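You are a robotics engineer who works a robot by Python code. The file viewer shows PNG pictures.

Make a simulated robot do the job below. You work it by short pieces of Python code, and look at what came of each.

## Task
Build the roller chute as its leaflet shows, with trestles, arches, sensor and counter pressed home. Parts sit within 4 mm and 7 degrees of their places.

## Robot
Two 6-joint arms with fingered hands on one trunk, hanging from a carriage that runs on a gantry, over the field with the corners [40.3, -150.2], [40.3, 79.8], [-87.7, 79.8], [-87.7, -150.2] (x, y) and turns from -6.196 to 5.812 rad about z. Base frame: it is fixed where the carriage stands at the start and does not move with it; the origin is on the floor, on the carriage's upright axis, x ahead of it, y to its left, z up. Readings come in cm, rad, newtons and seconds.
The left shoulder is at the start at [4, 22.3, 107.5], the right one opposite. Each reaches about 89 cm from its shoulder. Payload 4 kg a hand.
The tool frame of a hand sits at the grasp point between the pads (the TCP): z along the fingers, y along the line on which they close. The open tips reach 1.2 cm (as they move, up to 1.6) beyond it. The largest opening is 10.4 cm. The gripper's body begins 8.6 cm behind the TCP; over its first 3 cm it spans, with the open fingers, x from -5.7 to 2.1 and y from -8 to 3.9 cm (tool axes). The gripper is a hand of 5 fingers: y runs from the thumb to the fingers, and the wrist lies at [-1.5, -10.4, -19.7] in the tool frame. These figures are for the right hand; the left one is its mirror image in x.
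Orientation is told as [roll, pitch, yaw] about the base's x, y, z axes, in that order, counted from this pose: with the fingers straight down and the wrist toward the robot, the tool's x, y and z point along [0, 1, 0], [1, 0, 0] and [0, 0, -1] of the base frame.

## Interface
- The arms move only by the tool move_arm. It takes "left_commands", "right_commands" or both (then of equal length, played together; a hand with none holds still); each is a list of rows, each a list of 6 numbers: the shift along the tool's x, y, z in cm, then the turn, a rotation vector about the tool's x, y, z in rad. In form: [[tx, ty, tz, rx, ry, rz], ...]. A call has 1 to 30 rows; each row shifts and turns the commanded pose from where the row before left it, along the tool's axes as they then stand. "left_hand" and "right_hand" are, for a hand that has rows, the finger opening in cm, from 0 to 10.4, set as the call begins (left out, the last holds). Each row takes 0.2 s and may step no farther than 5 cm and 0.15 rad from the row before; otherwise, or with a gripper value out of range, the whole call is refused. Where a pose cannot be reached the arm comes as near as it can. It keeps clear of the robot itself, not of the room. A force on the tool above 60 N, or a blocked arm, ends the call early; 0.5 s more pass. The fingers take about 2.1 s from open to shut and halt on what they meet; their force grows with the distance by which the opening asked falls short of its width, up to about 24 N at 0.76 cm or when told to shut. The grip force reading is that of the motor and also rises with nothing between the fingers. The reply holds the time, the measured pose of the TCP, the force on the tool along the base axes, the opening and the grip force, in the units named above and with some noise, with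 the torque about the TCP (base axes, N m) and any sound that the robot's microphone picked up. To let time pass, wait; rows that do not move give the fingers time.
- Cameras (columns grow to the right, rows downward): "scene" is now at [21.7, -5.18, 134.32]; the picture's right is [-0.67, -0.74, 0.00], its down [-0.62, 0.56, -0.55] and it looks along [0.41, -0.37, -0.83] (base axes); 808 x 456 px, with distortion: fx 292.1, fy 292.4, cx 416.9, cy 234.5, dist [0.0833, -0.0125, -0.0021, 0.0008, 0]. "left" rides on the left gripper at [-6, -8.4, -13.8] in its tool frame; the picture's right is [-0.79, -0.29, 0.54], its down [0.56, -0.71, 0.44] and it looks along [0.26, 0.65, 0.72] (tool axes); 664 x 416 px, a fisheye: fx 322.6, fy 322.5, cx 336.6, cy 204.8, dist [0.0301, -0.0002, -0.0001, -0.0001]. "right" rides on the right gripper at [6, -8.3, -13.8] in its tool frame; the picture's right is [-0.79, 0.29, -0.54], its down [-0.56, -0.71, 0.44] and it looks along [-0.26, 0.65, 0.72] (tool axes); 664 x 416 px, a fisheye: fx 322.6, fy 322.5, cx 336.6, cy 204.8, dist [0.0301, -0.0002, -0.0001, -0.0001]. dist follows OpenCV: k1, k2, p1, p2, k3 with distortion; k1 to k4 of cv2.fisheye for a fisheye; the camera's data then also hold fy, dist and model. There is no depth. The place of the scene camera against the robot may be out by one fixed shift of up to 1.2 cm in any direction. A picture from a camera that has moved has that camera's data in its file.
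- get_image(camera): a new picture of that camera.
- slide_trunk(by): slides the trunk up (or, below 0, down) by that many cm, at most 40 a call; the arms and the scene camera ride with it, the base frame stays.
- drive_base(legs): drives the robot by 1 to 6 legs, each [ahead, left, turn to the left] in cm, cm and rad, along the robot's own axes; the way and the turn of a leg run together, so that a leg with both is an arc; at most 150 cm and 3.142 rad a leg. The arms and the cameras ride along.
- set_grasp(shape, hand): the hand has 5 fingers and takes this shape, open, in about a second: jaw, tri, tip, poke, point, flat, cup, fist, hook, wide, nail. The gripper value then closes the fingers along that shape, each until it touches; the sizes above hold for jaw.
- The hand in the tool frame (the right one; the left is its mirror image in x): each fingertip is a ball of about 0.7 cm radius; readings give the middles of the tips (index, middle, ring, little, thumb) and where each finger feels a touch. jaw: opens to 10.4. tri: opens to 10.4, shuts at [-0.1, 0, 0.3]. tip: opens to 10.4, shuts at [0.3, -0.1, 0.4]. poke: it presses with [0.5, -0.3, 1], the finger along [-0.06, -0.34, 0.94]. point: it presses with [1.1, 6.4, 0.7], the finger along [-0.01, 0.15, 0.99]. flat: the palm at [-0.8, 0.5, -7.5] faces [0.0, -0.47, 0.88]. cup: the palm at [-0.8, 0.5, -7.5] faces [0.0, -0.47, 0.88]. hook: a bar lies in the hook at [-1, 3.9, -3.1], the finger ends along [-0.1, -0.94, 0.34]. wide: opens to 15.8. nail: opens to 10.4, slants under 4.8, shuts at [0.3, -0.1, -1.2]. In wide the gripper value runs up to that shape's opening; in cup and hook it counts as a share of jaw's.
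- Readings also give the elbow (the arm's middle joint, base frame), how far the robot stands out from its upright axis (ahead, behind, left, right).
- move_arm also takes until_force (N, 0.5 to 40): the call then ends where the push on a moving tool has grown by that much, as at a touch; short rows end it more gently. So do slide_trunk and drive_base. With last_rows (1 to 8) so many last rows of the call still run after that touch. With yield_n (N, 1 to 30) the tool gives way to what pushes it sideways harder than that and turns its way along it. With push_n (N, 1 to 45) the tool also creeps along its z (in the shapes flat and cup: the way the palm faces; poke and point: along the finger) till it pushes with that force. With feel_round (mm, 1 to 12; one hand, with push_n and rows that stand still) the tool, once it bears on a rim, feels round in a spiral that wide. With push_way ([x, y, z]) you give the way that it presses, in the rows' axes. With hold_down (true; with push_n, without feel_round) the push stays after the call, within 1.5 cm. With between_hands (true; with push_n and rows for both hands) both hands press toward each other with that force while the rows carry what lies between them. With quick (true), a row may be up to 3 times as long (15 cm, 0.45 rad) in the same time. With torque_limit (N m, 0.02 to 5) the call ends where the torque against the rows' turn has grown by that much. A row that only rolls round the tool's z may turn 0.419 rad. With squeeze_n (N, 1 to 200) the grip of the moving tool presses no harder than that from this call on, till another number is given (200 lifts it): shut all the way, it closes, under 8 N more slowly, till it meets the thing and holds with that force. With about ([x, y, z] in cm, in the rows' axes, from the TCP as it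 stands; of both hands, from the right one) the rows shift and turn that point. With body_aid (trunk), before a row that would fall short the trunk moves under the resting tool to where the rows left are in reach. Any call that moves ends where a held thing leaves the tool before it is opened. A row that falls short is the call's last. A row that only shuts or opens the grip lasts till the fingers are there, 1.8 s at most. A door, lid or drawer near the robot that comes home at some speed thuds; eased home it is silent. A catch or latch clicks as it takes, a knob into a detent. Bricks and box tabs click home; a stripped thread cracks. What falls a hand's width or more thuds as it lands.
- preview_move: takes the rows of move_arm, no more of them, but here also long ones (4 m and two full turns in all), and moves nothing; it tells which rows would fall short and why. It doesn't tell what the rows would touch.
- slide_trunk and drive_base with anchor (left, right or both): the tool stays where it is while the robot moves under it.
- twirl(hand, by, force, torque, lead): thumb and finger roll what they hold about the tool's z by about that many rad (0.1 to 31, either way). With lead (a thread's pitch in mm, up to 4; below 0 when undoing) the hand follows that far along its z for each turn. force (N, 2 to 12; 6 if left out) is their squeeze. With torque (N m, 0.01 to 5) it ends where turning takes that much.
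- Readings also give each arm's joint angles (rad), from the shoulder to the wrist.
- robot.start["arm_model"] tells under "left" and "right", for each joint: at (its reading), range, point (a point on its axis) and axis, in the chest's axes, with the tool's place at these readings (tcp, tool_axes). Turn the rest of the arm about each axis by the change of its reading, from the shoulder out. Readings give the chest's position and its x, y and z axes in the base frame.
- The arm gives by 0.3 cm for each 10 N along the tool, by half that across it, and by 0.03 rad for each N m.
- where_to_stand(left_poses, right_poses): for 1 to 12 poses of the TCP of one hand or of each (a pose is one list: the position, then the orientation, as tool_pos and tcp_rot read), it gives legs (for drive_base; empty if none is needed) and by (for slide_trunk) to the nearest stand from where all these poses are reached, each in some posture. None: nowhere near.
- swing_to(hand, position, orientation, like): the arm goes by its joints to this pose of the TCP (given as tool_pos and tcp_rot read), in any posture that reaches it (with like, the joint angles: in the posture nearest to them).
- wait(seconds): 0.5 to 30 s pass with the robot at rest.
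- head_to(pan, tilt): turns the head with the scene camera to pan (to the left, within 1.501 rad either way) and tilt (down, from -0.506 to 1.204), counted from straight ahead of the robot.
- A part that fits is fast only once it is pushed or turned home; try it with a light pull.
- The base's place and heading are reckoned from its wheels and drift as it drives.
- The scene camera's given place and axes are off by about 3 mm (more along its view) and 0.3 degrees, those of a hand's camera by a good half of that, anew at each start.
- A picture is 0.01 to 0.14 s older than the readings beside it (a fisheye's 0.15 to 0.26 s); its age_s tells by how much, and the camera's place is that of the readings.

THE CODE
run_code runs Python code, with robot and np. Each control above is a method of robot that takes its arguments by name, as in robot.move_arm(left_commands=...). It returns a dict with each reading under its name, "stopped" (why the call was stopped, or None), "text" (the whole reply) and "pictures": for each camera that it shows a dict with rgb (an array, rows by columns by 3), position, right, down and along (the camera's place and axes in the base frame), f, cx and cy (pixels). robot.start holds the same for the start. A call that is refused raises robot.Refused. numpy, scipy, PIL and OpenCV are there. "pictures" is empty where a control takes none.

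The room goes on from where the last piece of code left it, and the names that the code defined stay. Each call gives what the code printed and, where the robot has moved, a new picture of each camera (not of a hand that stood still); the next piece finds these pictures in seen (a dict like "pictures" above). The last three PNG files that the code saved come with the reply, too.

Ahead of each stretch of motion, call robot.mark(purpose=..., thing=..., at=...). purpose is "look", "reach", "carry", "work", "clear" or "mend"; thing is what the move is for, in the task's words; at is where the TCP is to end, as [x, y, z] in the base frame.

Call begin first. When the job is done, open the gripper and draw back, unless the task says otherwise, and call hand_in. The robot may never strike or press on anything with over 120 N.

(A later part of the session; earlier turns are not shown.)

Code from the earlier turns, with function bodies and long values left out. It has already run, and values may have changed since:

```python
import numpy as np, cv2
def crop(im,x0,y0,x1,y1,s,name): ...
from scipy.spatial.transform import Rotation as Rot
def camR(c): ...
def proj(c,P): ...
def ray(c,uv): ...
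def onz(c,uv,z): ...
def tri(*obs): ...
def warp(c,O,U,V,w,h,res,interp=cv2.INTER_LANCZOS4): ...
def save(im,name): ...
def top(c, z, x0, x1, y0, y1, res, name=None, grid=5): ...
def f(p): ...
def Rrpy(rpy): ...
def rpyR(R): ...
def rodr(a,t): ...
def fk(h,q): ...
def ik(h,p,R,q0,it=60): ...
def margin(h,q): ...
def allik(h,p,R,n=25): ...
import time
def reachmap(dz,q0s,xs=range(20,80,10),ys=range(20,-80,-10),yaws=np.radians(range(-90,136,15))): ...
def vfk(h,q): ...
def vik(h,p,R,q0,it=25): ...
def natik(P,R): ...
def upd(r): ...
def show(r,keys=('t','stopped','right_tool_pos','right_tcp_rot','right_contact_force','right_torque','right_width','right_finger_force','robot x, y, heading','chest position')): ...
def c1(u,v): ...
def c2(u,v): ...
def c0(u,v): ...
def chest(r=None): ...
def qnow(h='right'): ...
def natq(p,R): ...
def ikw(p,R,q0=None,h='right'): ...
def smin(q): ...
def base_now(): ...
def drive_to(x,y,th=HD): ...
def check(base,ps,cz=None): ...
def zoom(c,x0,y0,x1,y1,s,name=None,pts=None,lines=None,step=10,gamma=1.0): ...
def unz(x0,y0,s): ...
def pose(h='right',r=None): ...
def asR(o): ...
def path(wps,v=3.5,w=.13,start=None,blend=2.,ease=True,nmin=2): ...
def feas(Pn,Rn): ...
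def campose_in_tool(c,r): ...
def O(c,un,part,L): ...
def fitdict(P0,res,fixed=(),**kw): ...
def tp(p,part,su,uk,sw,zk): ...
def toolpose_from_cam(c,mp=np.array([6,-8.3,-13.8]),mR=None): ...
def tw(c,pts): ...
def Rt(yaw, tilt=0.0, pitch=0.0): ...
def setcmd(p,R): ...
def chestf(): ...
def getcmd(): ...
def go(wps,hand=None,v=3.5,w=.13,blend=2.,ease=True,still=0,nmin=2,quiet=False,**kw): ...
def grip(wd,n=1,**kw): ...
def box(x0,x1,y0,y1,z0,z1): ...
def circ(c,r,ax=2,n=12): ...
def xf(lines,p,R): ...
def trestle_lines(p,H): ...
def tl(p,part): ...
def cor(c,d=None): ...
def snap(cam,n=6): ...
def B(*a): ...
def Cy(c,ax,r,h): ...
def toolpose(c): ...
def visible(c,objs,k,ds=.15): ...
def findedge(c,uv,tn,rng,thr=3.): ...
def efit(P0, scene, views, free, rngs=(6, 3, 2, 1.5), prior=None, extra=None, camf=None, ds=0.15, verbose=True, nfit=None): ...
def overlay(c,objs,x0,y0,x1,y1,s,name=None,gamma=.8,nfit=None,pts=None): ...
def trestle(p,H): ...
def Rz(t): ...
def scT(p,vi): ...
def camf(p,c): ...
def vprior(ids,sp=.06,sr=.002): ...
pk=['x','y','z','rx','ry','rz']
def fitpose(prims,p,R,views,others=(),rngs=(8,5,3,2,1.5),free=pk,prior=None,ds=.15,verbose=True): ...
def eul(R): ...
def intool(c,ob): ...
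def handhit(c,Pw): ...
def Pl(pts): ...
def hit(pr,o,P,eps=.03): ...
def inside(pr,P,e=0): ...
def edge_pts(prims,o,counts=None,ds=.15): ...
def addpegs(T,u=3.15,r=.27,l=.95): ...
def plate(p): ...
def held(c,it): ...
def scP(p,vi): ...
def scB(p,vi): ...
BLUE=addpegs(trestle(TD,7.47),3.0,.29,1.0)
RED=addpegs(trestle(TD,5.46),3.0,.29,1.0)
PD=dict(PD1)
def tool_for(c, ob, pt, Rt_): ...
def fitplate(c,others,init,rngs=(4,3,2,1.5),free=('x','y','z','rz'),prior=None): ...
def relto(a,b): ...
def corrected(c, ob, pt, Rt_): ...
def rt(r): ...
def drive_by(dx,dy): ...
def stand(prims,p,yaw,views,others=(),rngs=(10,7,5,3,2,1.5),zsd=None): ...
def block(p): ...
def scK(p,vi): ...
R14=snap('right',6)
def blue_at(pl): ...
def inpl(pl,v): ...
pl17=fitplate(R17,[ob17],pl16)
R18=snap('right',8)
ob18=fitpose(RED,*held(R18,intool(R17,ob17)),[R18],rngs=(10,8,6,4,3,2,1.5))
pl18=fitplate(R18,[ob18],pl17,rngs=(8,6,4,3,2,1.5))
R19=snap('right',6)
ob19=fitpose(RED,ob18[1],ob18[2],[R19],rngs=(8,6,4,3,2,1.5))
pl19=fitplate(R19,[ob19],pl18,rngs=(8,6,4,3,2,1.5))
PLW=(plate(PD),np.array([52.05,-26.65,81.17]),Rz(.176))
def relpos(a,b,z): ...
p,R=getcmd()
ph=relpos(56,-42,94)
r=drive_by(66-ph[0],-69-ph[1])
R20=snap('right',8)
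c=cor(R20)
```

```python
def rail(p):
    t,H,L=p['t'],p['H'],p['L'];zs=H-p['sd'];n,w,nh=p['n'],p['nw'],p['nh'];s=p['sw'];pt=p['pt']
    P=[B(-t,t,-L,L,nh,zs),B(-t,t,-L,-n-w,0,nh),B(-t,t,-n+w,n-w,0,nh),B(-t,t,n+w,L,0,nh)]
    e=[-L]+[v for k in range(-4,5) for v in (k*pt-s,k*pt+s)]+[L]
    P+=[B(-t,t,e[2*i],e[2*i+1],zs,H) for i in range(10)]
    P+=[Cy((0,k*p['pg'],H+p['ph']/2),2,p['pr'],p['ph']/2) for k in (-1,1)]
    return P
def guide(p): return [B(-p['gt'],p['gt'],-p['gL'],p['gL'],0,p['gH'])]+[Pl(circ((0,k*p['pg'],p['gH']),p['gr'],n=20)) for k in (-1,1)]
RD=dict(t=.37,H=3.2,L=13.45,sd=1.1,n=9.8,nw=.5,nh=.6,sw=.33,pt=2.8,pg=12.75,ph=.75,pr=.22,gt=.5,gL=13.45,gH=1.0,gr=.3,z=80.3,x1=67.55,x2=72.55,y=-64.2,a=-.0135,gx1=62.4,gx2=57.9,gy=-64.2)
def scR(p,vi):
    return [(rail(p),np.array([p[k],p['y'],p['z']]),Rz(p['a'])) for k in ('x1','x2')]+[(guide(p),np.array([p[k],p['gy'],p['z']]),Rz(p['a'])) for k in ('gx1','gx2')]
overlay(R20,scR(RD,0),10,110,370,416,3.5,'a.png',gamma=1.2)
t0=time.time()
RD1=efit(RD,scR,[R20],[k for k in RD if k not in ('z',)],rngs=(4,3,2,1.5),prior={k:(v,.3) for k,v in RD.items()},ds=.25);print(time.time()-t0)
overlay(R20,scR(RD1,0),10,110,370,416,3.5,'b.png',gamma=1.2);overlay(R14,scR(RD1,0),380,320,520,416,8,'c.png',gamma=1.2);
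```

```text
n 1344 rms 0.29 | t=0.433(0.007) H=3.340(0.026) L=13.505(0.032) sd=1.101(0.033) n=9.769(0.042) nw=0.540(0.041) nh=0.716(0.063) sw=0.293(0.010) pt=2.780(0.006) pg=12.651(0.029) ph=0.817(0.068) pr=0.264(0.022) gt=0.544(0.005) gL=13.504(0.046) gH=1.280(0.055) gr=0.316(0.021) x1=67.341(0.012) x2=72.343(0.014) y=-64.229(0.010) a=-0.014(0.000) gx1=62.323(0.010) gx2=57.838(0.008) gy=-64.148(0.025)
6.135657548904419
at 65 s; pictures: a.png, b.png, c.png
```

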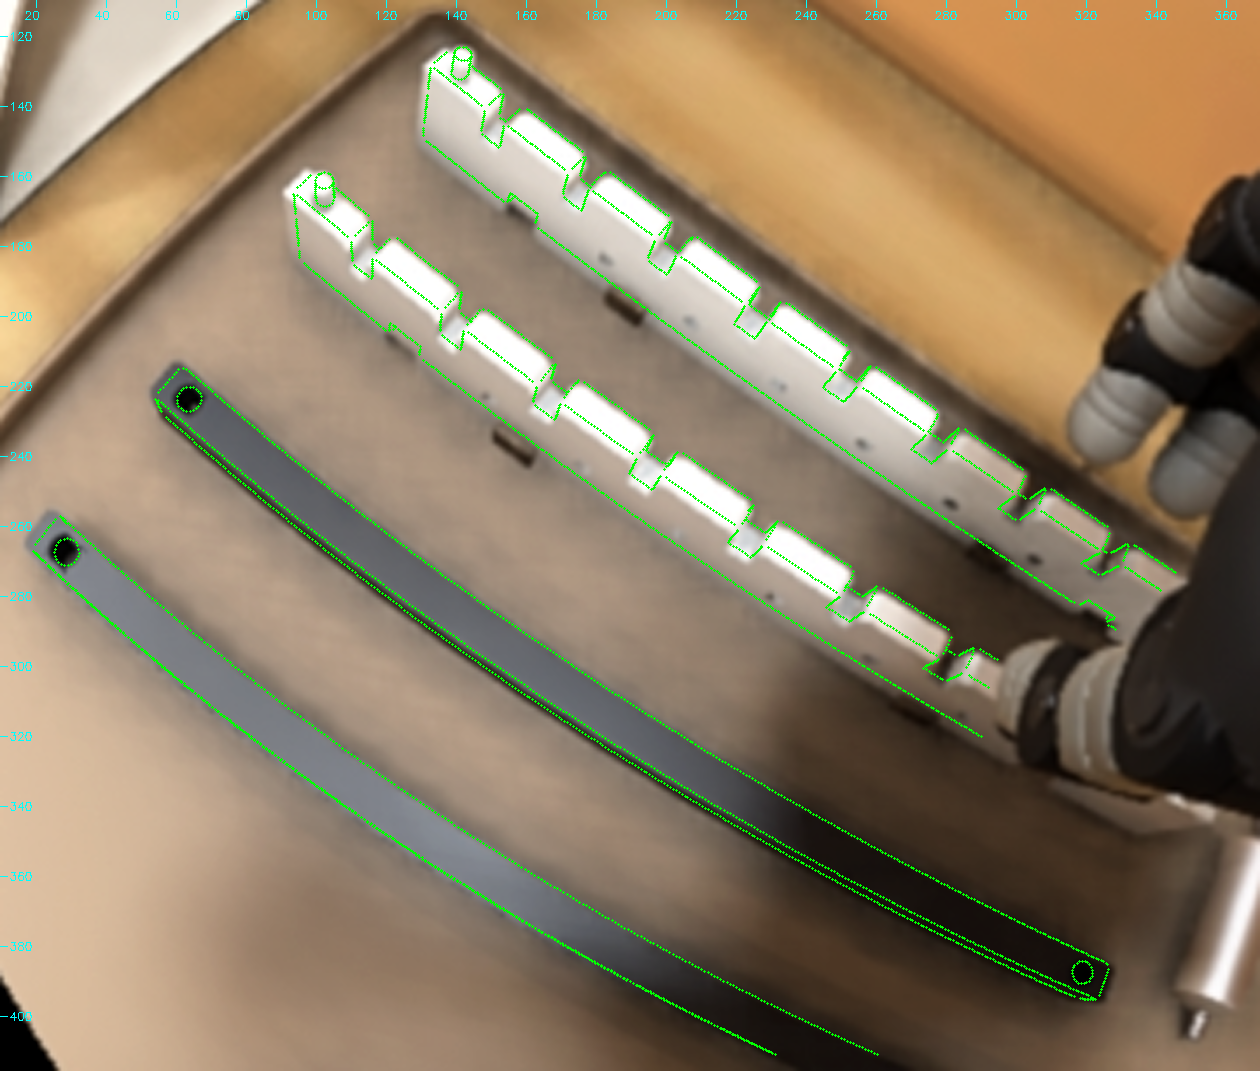

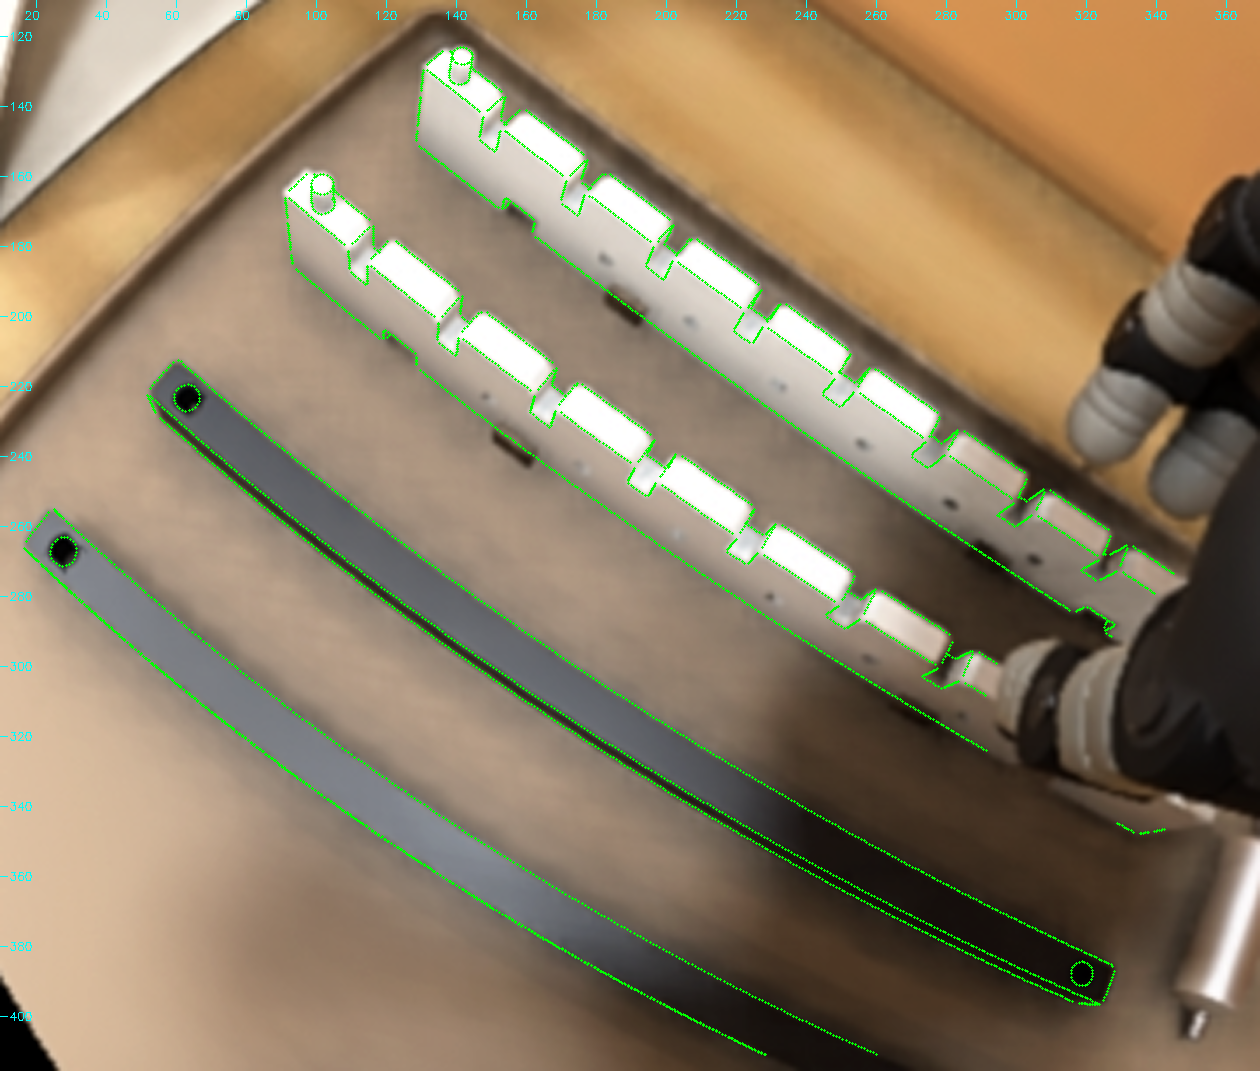

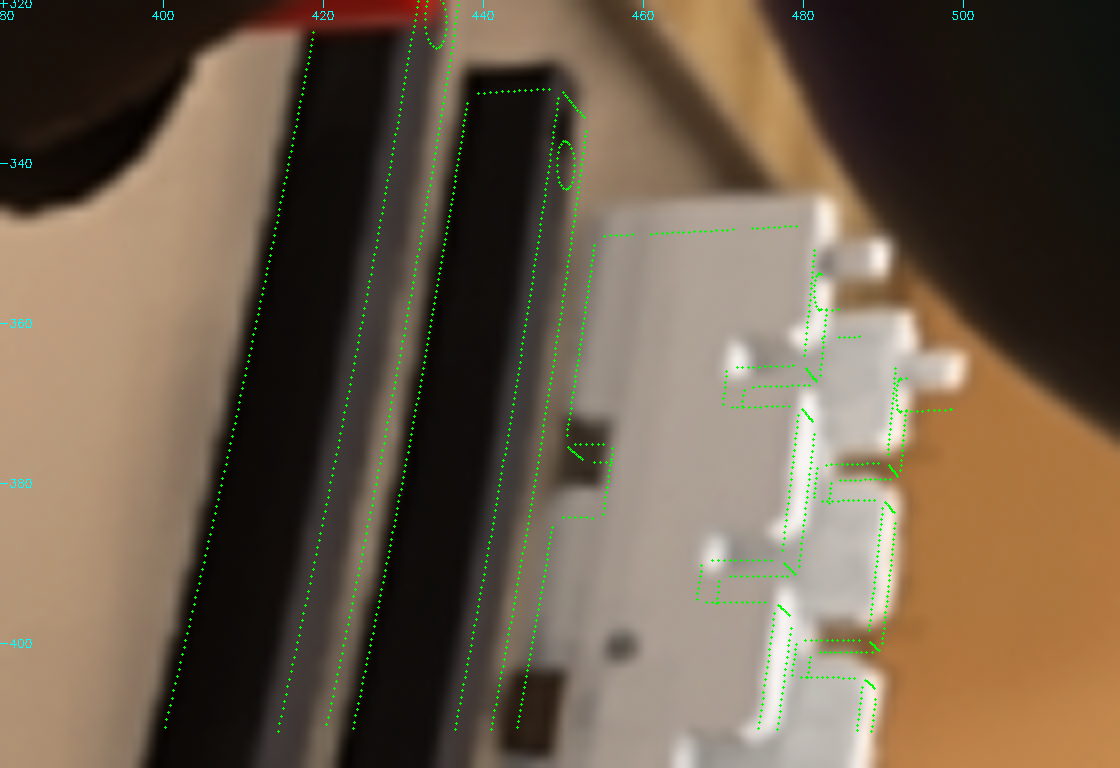

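```python
RD=dict(RD1);k_=2.8/RD1['pt']
for k in ('t','H','L','sd','n','nw','nh','sw','pt','pg','ph','pr','gt','gL','gH','gr'): RD[k]*=k_
RD.update(n=9.8,t=.415)
RD=efit(RD,scR,[R20],['z','x1','x2','y','a','gx1','gx2','gy'],rngs=(3,2,1.5),ds=.25)
RAIL=rail(RD);GUIDE=guide(RD)
ra1=(RAIL,np.array([RD['x1'],RD['y'],RD['z']]),Rz(RD['a']));ra2=(RAIL,np.array([RD['x2'],RD['y'],RD['z']]),Rz(RD['a']))
Rg=Rt(RD['a']);pg=ra1[1]+[0.05,0,2.2]
robot.mark(purpose='reach',thing='side rail',at=pg.tolist())
r=go([(pg+[0,0,5],Rg),(pg+[0,0,2.6],Rg)],hand=2.8,v=3)
R21=snap('right',6)
o21=stand(RAIL,ra1[1],RD['a'],[R21],[ra2],rngs=(8,5,3,2,1.5));print(o21[1],eul(o21[2]),toolpose(R21)[0])
overlay(R21,[o21,ra2],100,40,520,416,3,'a.png',gamma=1.2);
```

```text
n 1349 rms 0.31 | z=80.129(0.028) x1=67.399(0.013) x2=72.427(0.018) y=-64.243(0.009) a=-0.014(0.000) gx1=62.356(0.008) gx2=57.843(0.007) gy=-64.158(0.025)
t=66.4; stopped=None; tool_pos=[67.4, -64.37, 84.99]; tcp_rot=[-0.004, 0.002, -0.016]; contact_force=[-0.8, 0.6, -0.1]; torque=[0.0, -0.01, 0.0]; width=2.71; finger_force=0.1; robot x, y, heading=[-4.16, -72.9, 0.708]; chest position=[-4.1, -72.93, 131.25]
n 617 rms 0.34 | x=0.017(0.008) y=0.045(0.007) z=-0.059(0.017) rz=-0.001(0.000)
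[ 67.417 -64.198  80.07 ] [ 0.     0.    -0.016] [ 67.575 -64.221  84.858]
at 66 s; pictures: scene, right, a.png
```

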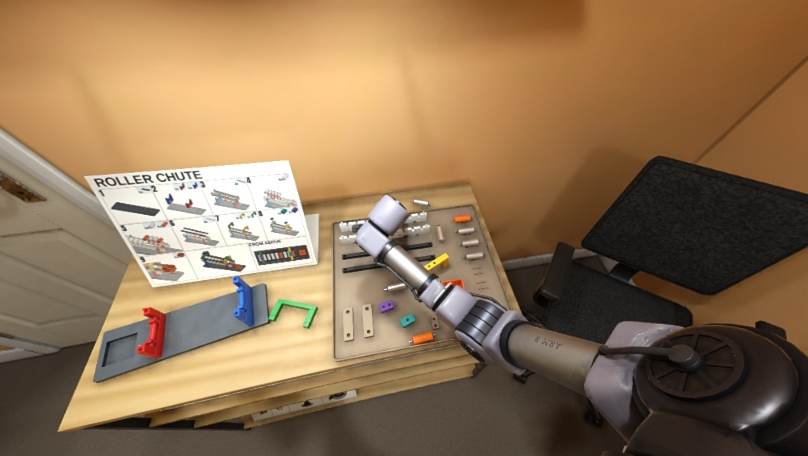

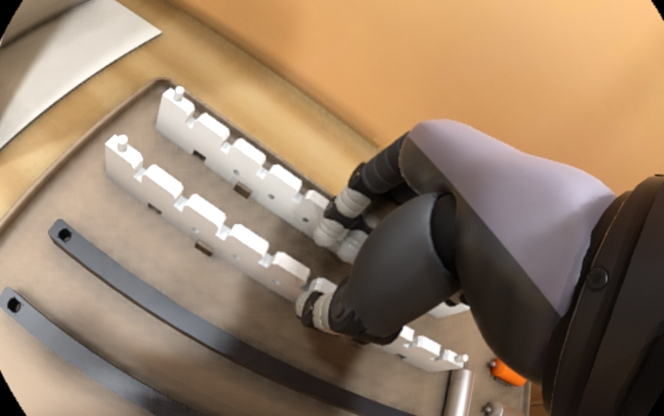

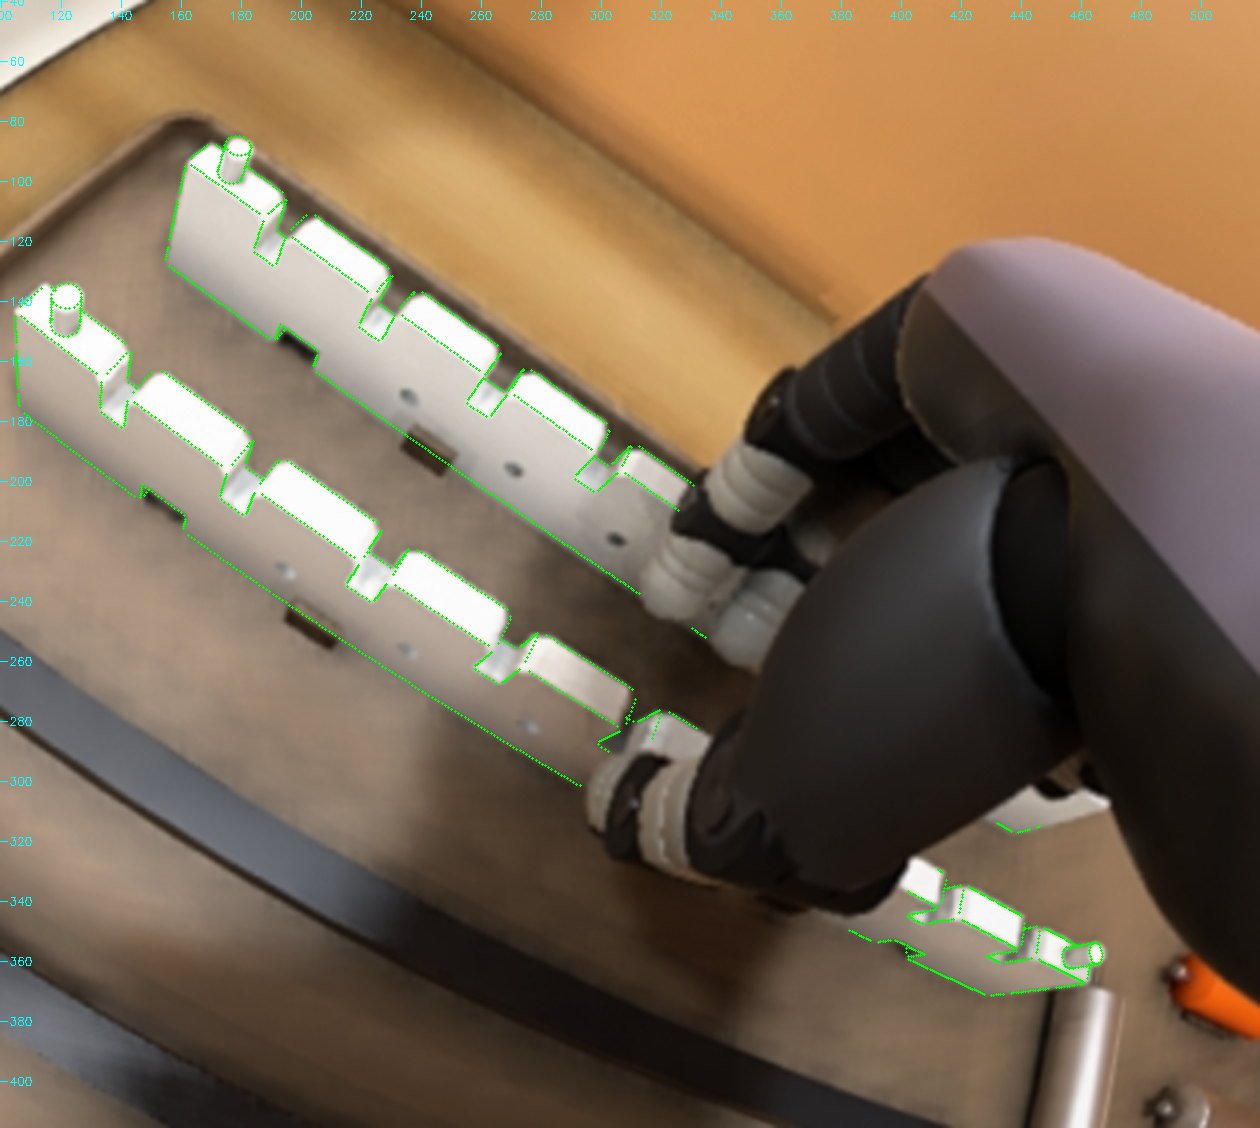

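```python
SL=np.arctan2(2.01,19.5)
def railpose(pl,u,up=0.):
    Rr=pl[2]@rodr([1,0,0],-SL)
    return inpl(pl,[u,9.75,3.885+up])-Rr@[0,0,RD['nh']-.465],Rr
def trestles(pl): return [(BLUE[:-2],inpl(pl,[0,0,.05]),pl[2]),(RED[:-2],inpl(pl,[0,19.5,.05]),pl[2])]
pg=np.array([67.45,-64.2,82.25])
r=go([(pg,Rg)],v=1.2,until_force=6)
r=grip(0)
R22=snap('right',4)
pt,Rr=railpose(PLW,3.21)
robot.mark(purpose='carry',thing='side rail',at=(pt+[0,0,2.2]).tolist())
Rc=Rr@Rz(RD['a']).T@Rg
r=go([(pg+[0,0,1.5],Rg)],v=.8,ease=False,until_force=15)
r=go([(pg+[0,0,6],Rg),(pg+[0,0,12.5],Rc)],v=3)
print(r['right_fingertips'],r['right_touch'])
R23=snap('right',6)
o22=stand(RAIL,o21[1],RD['a'],[R22],[ra2],rngs=(8,5,3,2,1.5));print(o22[1],eul(o22[2]))
ob23=fitpose(RAIL,*held(R23,intool(R22,o22)),[R23],rngs=(12,9,7,5,3,2,1.5));print(ob23[1],eul(ob23[2]),eul(Rr))
overlay(R23,[ob23],100,40,520,416,3,'a.png',gamma=1.2);
```

```text
t=68.0; stopped=None; tool_pos=[67.37, -64.2, 82.39]; tcp_rot=[-0.003, 0.001, -0.015]; contact_force=[-2.8, 0.0, 2.1]; torque=[-0.01, -0.07, -0.02]; width=2.68; finger_force=0.0; robot x, y, heading=[-4.17, -72.9, 0.708]; chest position=[-4.11, -72.92, 131.26]
t=69.8; stopped=None; tool_pos=[67.38, -64.28, 82.24]; tcp_rot=[-0.003, 0.004, -0.015]; contact_force=[-1.4, 0.3, 0.0]; torque=[0.0, 0.05, 0.0]; width=0.15; finger_force=23.6; robot x, y, heading=[-4.16, -72.9, 0.708]; chest position=[-4.11, -72.92, 131.25]
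[[0.66, 0.59, 0.39], [-0.99, 0.62, 0.37], [-2.59, -0.7, -6.16], [-4.15, -0.91, -6.75], [0.07, -1.07, 0.23]] [('right_touch', [[0.58, 0.21, 0.4], [-1.07, 0.21, 0.29], None, None, [-0.11, -0.57, 0.25]])]
t=70.8; stopped=None; tool_pos=[67.42, -64.37, 83.71]; tcp_rot=[-0.003, 0.002, -0.015]; contact_force=[0.4, -1.1, -0.5]; torque=[0.0, 0.05, -0.03]; width=0.08; finger_force=24.3; robot x, y, heading=[-4.16, -72.9, 0.708]; chest position=[-4.09, -72.92, 131.25]
t=72.3; stopped=None; tool_pos=[67.47, -64.11, 94.89]; tcp_rot=[-0.105, -0.003, 0.175]; contact_force=[-0.4, 0.6, -1.1]; torque=[-0.02, 0.01, 0.02]; width=0.08; finger_force=24.3; robot x, y, heading=[-4.16, -72.9, 0.708]; chest position=[-4.09, -72.92, 131.25]
[[0.66, 0.59, 0.39], [-0.99, 0.62, 0.37], [-2.65, -0.34, -6.49], [-4.31, -0.74, -7.07], [-0.03, -0.98, 0.22]] [[0.58, 0.16, 0.41], [-0.98, 0.23, 0.28], None, None, [-0.04, -0.64, 0.33]]
n 522 rms 0.44 | x=0.305(0.012) y=0.007(0.007) z=0.280(0.018) rz=0.002(0.001)
[ 67.721 -64.191  80.349] [ 0.     0.    -0.013]
n 551 rms 0.34 | x=-0.236(0.009) y=-0.071(0.006) z=-0.070(0.014) rx=-0.037(0.002) ry=0.095(0.003) rz=-0.025(0.001)
[ 67.549 -64.321  92.789] [-0.124  0.093  0.152] [-0.103  0.     0.176]
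at 72 s; pictures: scene, right, a.png
```

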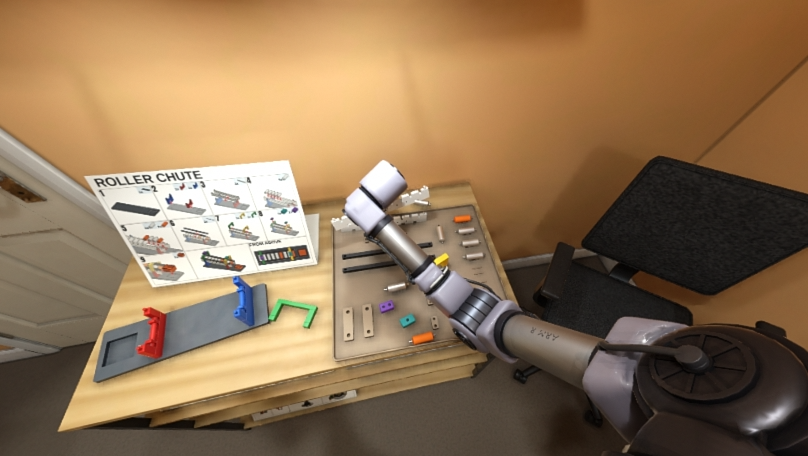

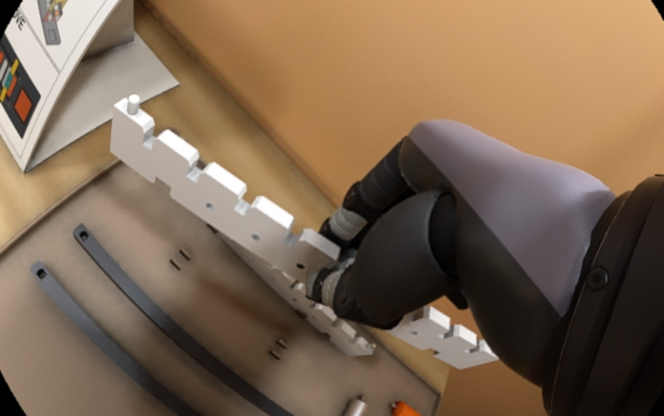

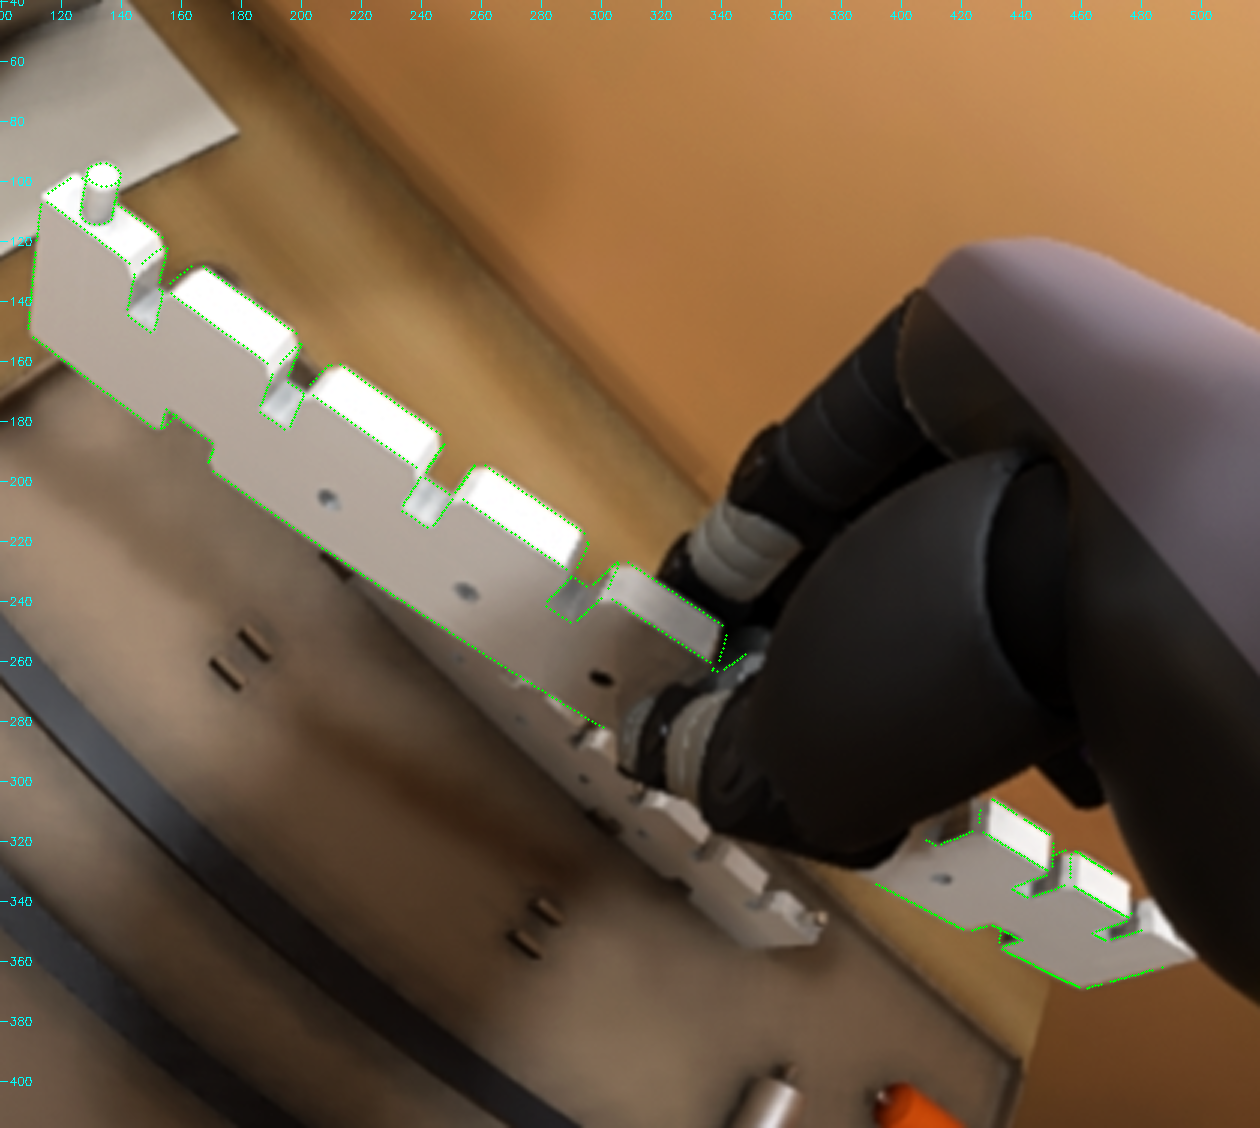

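```python
o=fitpose(RAIL,ra2[1],ra2[2],[R23],[ob23],rngs=(5,3,2,1.5));print('far rail',o[1],eul(o[2]))
p0,_=getcmd()
r=drive_by(pt[0]-.8-p0[0],pt[1]-p0[1])
R24=snap('right',8)
ob24=fitpose(RAIL,*held(R24,intool(R23,ob23)),[R24],rngs=(4,3,2,1.5));print(ob24[1],eul(ob24[2]))
def fitasm(c,init,extra=lambda pl:[],others=(),rngs=(8,5,3,2,1.5),free=('x','y','z','rz'),ds=.2,withplate=True,verbose=True):
    # one rigid fit of plate + trestles (+ extra parts), about the plate's middle
    m=np.array([0,10,3.])
    def mk(q):
        R=Rot.from_rotvec([q['rx'],q['ry'],q['rz']]).as_matrix()@init[2]
        return (init[0],init[1]+init[2]@m-R@m+[q['x'],q['y'],q['z']],R)
    def parts(pl): return trestles(pl)+extra(pl)+[pl]
    n=len(parts(init))-(0 if withplate else 1)
    q=efit({k:0. for k in pk},lambda q,vi:parts(mk(q))+list(others),[c],list(free),rngs=rngs,nfit=n,ds=ds,verbose=verbose)
    return mk(q)
pl24=fitasm(R24,PLW,others=[ob24]);print(pl24[1],eul(pl24[2]))
overlay(R24,[ob24,pl24]+trestles(pl24),0,60,520,416,2.6,'a.png',gamma=1);
```

```text
n 374 rms 0.35 | x=0.113(0.142) y=-0.075(0.123) z=-0.310(0.282) rx=-0.015(0.014) ry=0.013(0.007) rz=-0.008(0.008)
far rail [ 72.54  -64.317  79.819] [-0.016  0.012 -0.023]
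t=75.4; stopped=None; tool_pos=[52.4, -16.53, 94.79]; tcp_rot=[-0.104, -0.003, 0.18]; contact_force=[0.0, 0.2, -0.2]; torque=[-0.04, 0.0, -0.01]; width=0.08; finger_force=23.9; robot x, y, heading=[-19.16, -25.85, 0.713]; chest position=[-19.13, -25.72, 131.28]
n 544 rms 0.35 | x=-0.001(0.009) y=0.037(0.006) z=-0.017(0.014) rx=0.001(0.002) ry=-0.009(0.003) rz=-0.020(0.001)
[ 52.485 -16.737  92.779] [-0.124  0.086  0.136]
n 1175 rms 0.33 | x=0.058(0.005) y=-0.163(0.005) z=0.002(0.012) rz=-0.001(0.000)
[ 52.102 -26.814  81.172] [0.    0.    0.175]
at 75 s; pictures: scene, right, left, a.png
```

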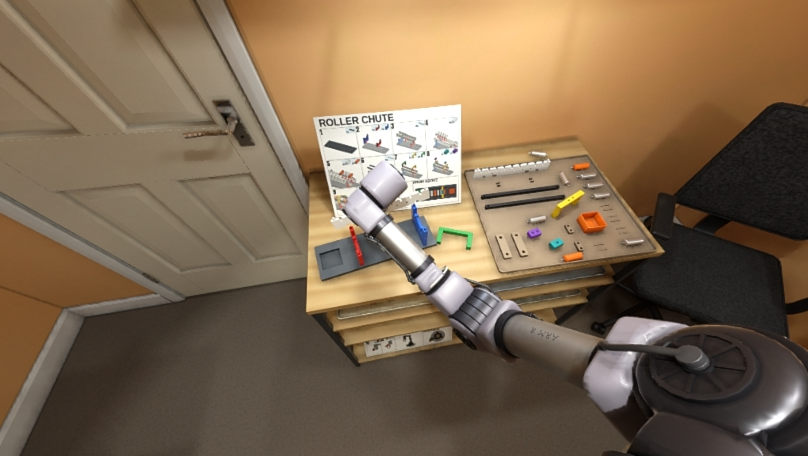

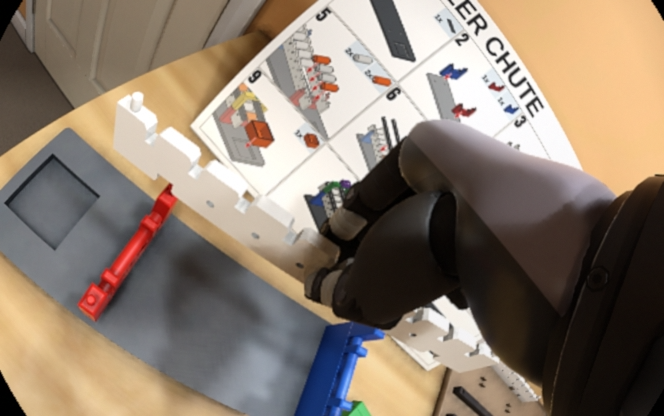

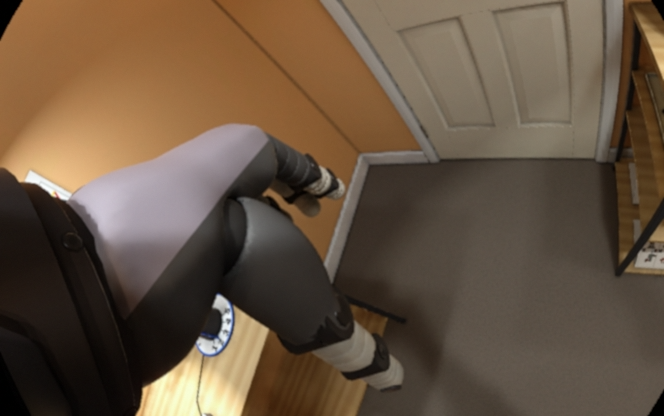

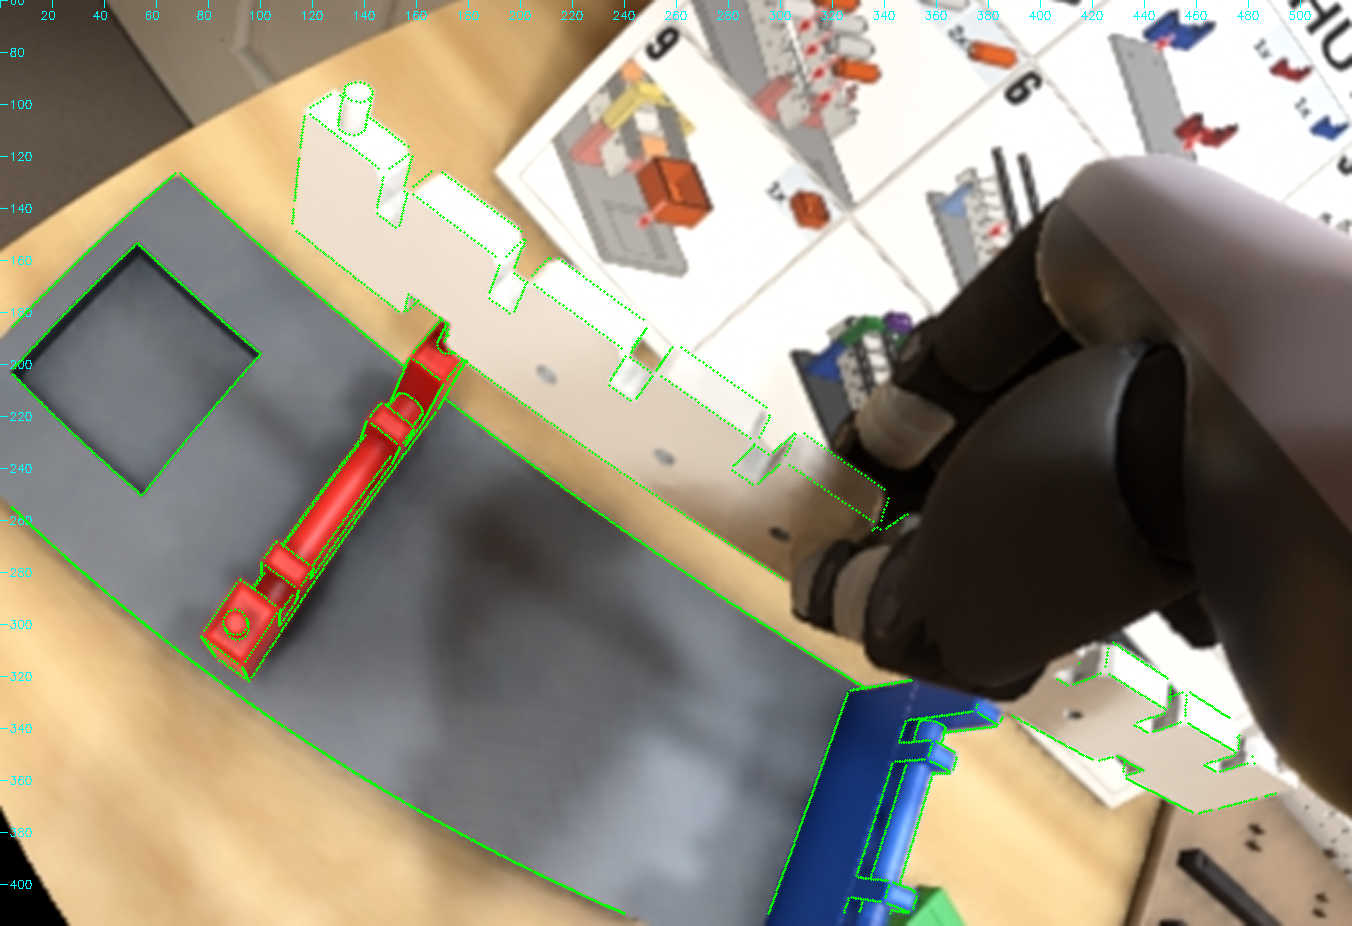

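```python
pt,Rr=railpose(pl24,2.75,1.8)
p,R=tool_for(R24,ob24,pt,Rr);print(p,rpyR(R))
r=go([(p+[0,0,3],R),(p,R)],v=2,still=1)
def railcheck(c,it,plinit,others=(),rngs=(8,6,4,3,2,1.5)):
    ob=fitpose(RAIL,*held(c,it),[c],others,rngs=rngs)
    pl=fitasm(c,plinit,others=[ob]+list(others))
    print('plate',pl[1],eul(pl[2])[2],'rail rot',relto(ob,pl)[1])
    for s in (-1,1): print('  notch centre',pl[2].T@(inpl(ob,[0,9.8*s,RD['nh']-.465])-pl[1]),'(seat',[0,19.5][s>0],[4.89,2.88][s>0],')')
    return ob,pl
R25=snap('right',8)
ob25,pl25=railcheck(R25,intool(R24,ob24),pl24)
overlay(R25,[ob25,pl25]+trestles(pl25),40,60,520,416,2.8,'a.png',gamma=1);
```

```text
[ 52.98  -16.565  88.57 ] [-0.087 -0.088  0.217]
t=76.9; stopped=None; tool_pos=[53.05, -16.52, 88.56]; tcp_rot=[-0.09, -0.084, 0.213]; contact_force=[-0.4, -0.6, -0.3]; torque=[0.01, -0.03, 0.01]; width=0.09; finger_force=24.4; robot x, y, heading=[-19.18, -25.8, 0.713]; chest position=[-19.14, -25.69, 131.28]
n 564 rms 0.37 | x=-0.023(0.010) y=0.002(0.006) z=0.004(0.014) rx=0.005(0.002) ry=0.008(0.003) rz=0.008(0.001)
n 787 rms 0.37 | x=0.006(0.007) y=-0.083(0.005) z=-0.040(0.011) rz=0.001(0.001)
plate [ 52.115 -26.895  81.131] 0.1761470250713665 rail rot [-0.099  0.01   0.004]
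  notch centre [2.947 0.198 6.618] (seat 0 4.89 )
  notch centre [ 2.859 19.702  4.683] (seat 19.5 2.88 )
at 77 s; pictures: scene, right, a.png
```

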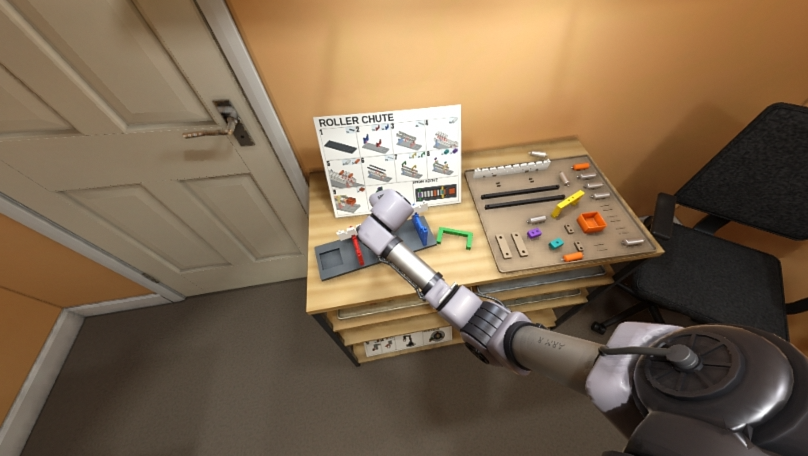

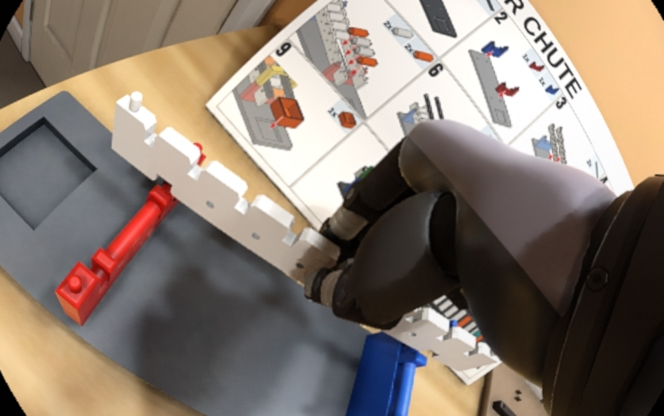

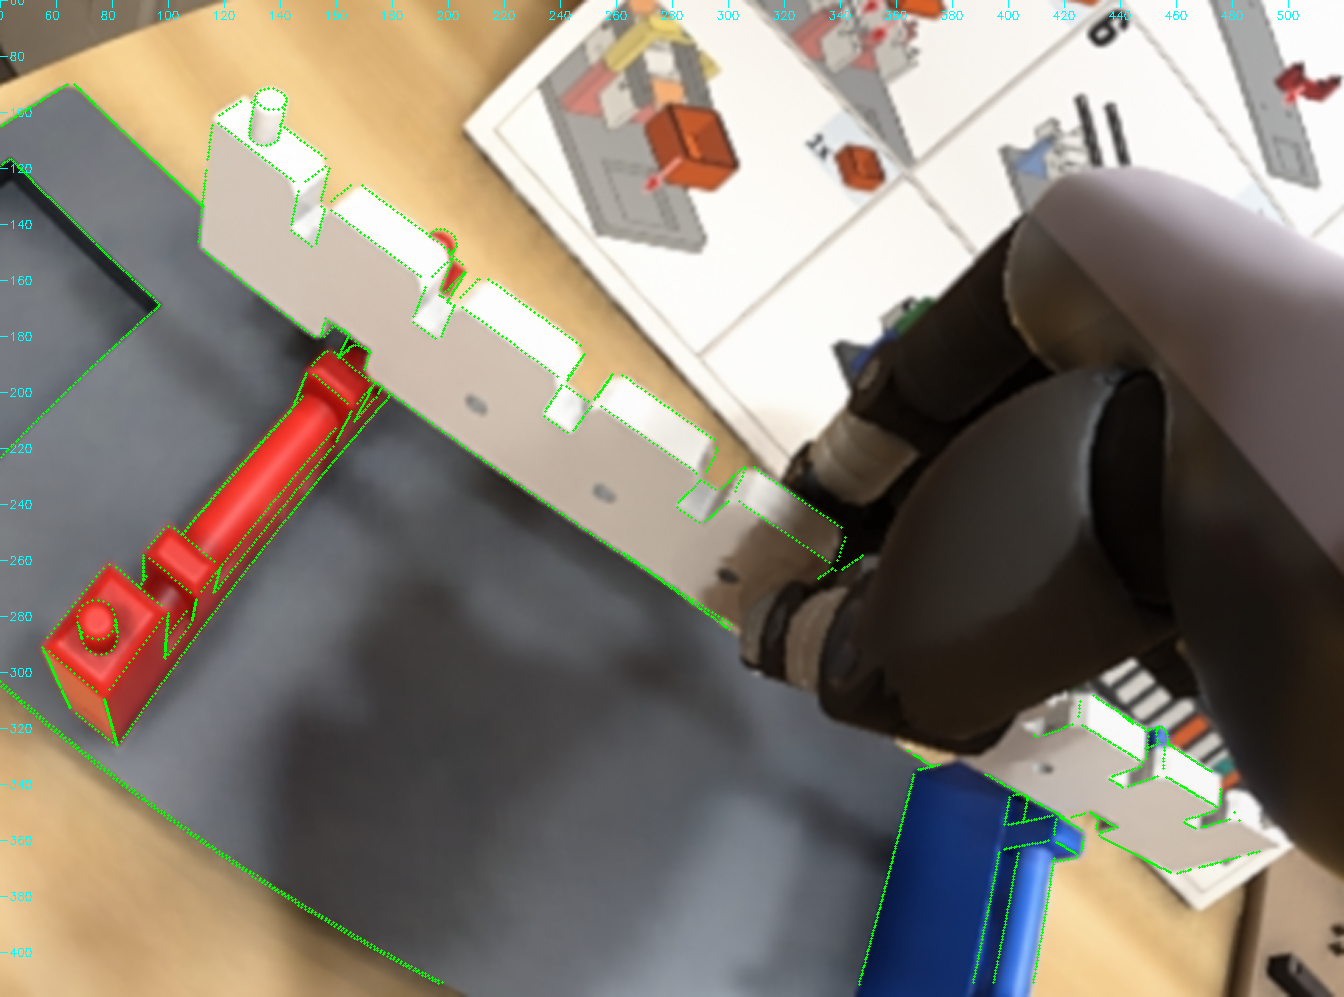

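```python
pt,Rr=railpose(pl25,3.24,1.45)
p,R=corrected(R25,ob25,pt,Rr)
r=go([(p,R)],nmin=2,quiet=True);print(r['right_contact_force'],r['right_torque'])
r=go([(p-[0,0,1.6],R)],v=.25,until_force=4,ease=False,quiet=True);rt(r)
R26=snap('right',8)
ob26,pl26=railcheck(R26,intool(R25,ob25),pl25)
overlay(R26,[ob26,pl26]+trestles(pl26),40,60,520,416,2.8,'a.png',gamma=1);
```

```text
[-0.4, -1.1, -0.5] [0.01, -0.02, -0.04]
t: 79.4
right_tool_pos: [53.35, -16.63, 86.65]
right_tcp_rot: [-0.094, -0.092, 0.214]
right_contact_force: [-0.5, -0.1, 1.6]
right_torque: [0.02, 0.01, 0.01]
right_width: 0.09
right_finger_force: 24.3
right_fingertips: [[0.66, 0.59, 0.39], [-0.96, 0.59, 0.42], [-2.65, -0.34, -6.49], [-4.31, -0.74, -7.07], [-0.09, -1.11, 0.3]]
right_touch: [[0.57, 0.2, 0.4], [-1.07, 0.24, 0.26], -, -, [-0.02, -0.64, 0.29]]
n 557 rms 0.37 | x=0.000(0.010) y=0.004(0.006) z=-0.001(0.013) rx=0.000(0.002) ry=0.001(0.003) rz=-0.004(0.001)
n 714 rms 0.36 | x=-0.048(0.006) y=0.023(0.004) z=-0.068(0.010) rz=-0.001(0.001)
plate [ 52.058 -26.874  81.063] 0.17523347936734374 rail rot [-0.103  0.002 -0.001]
  notch centre [3.155 0.01  4.936] (seat 0 4.89 )
  notch centre [ 3.172 19.507  2.928] (seat 19.5 2.88 )
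at 79 s; pictures: scene, right, a.png
```

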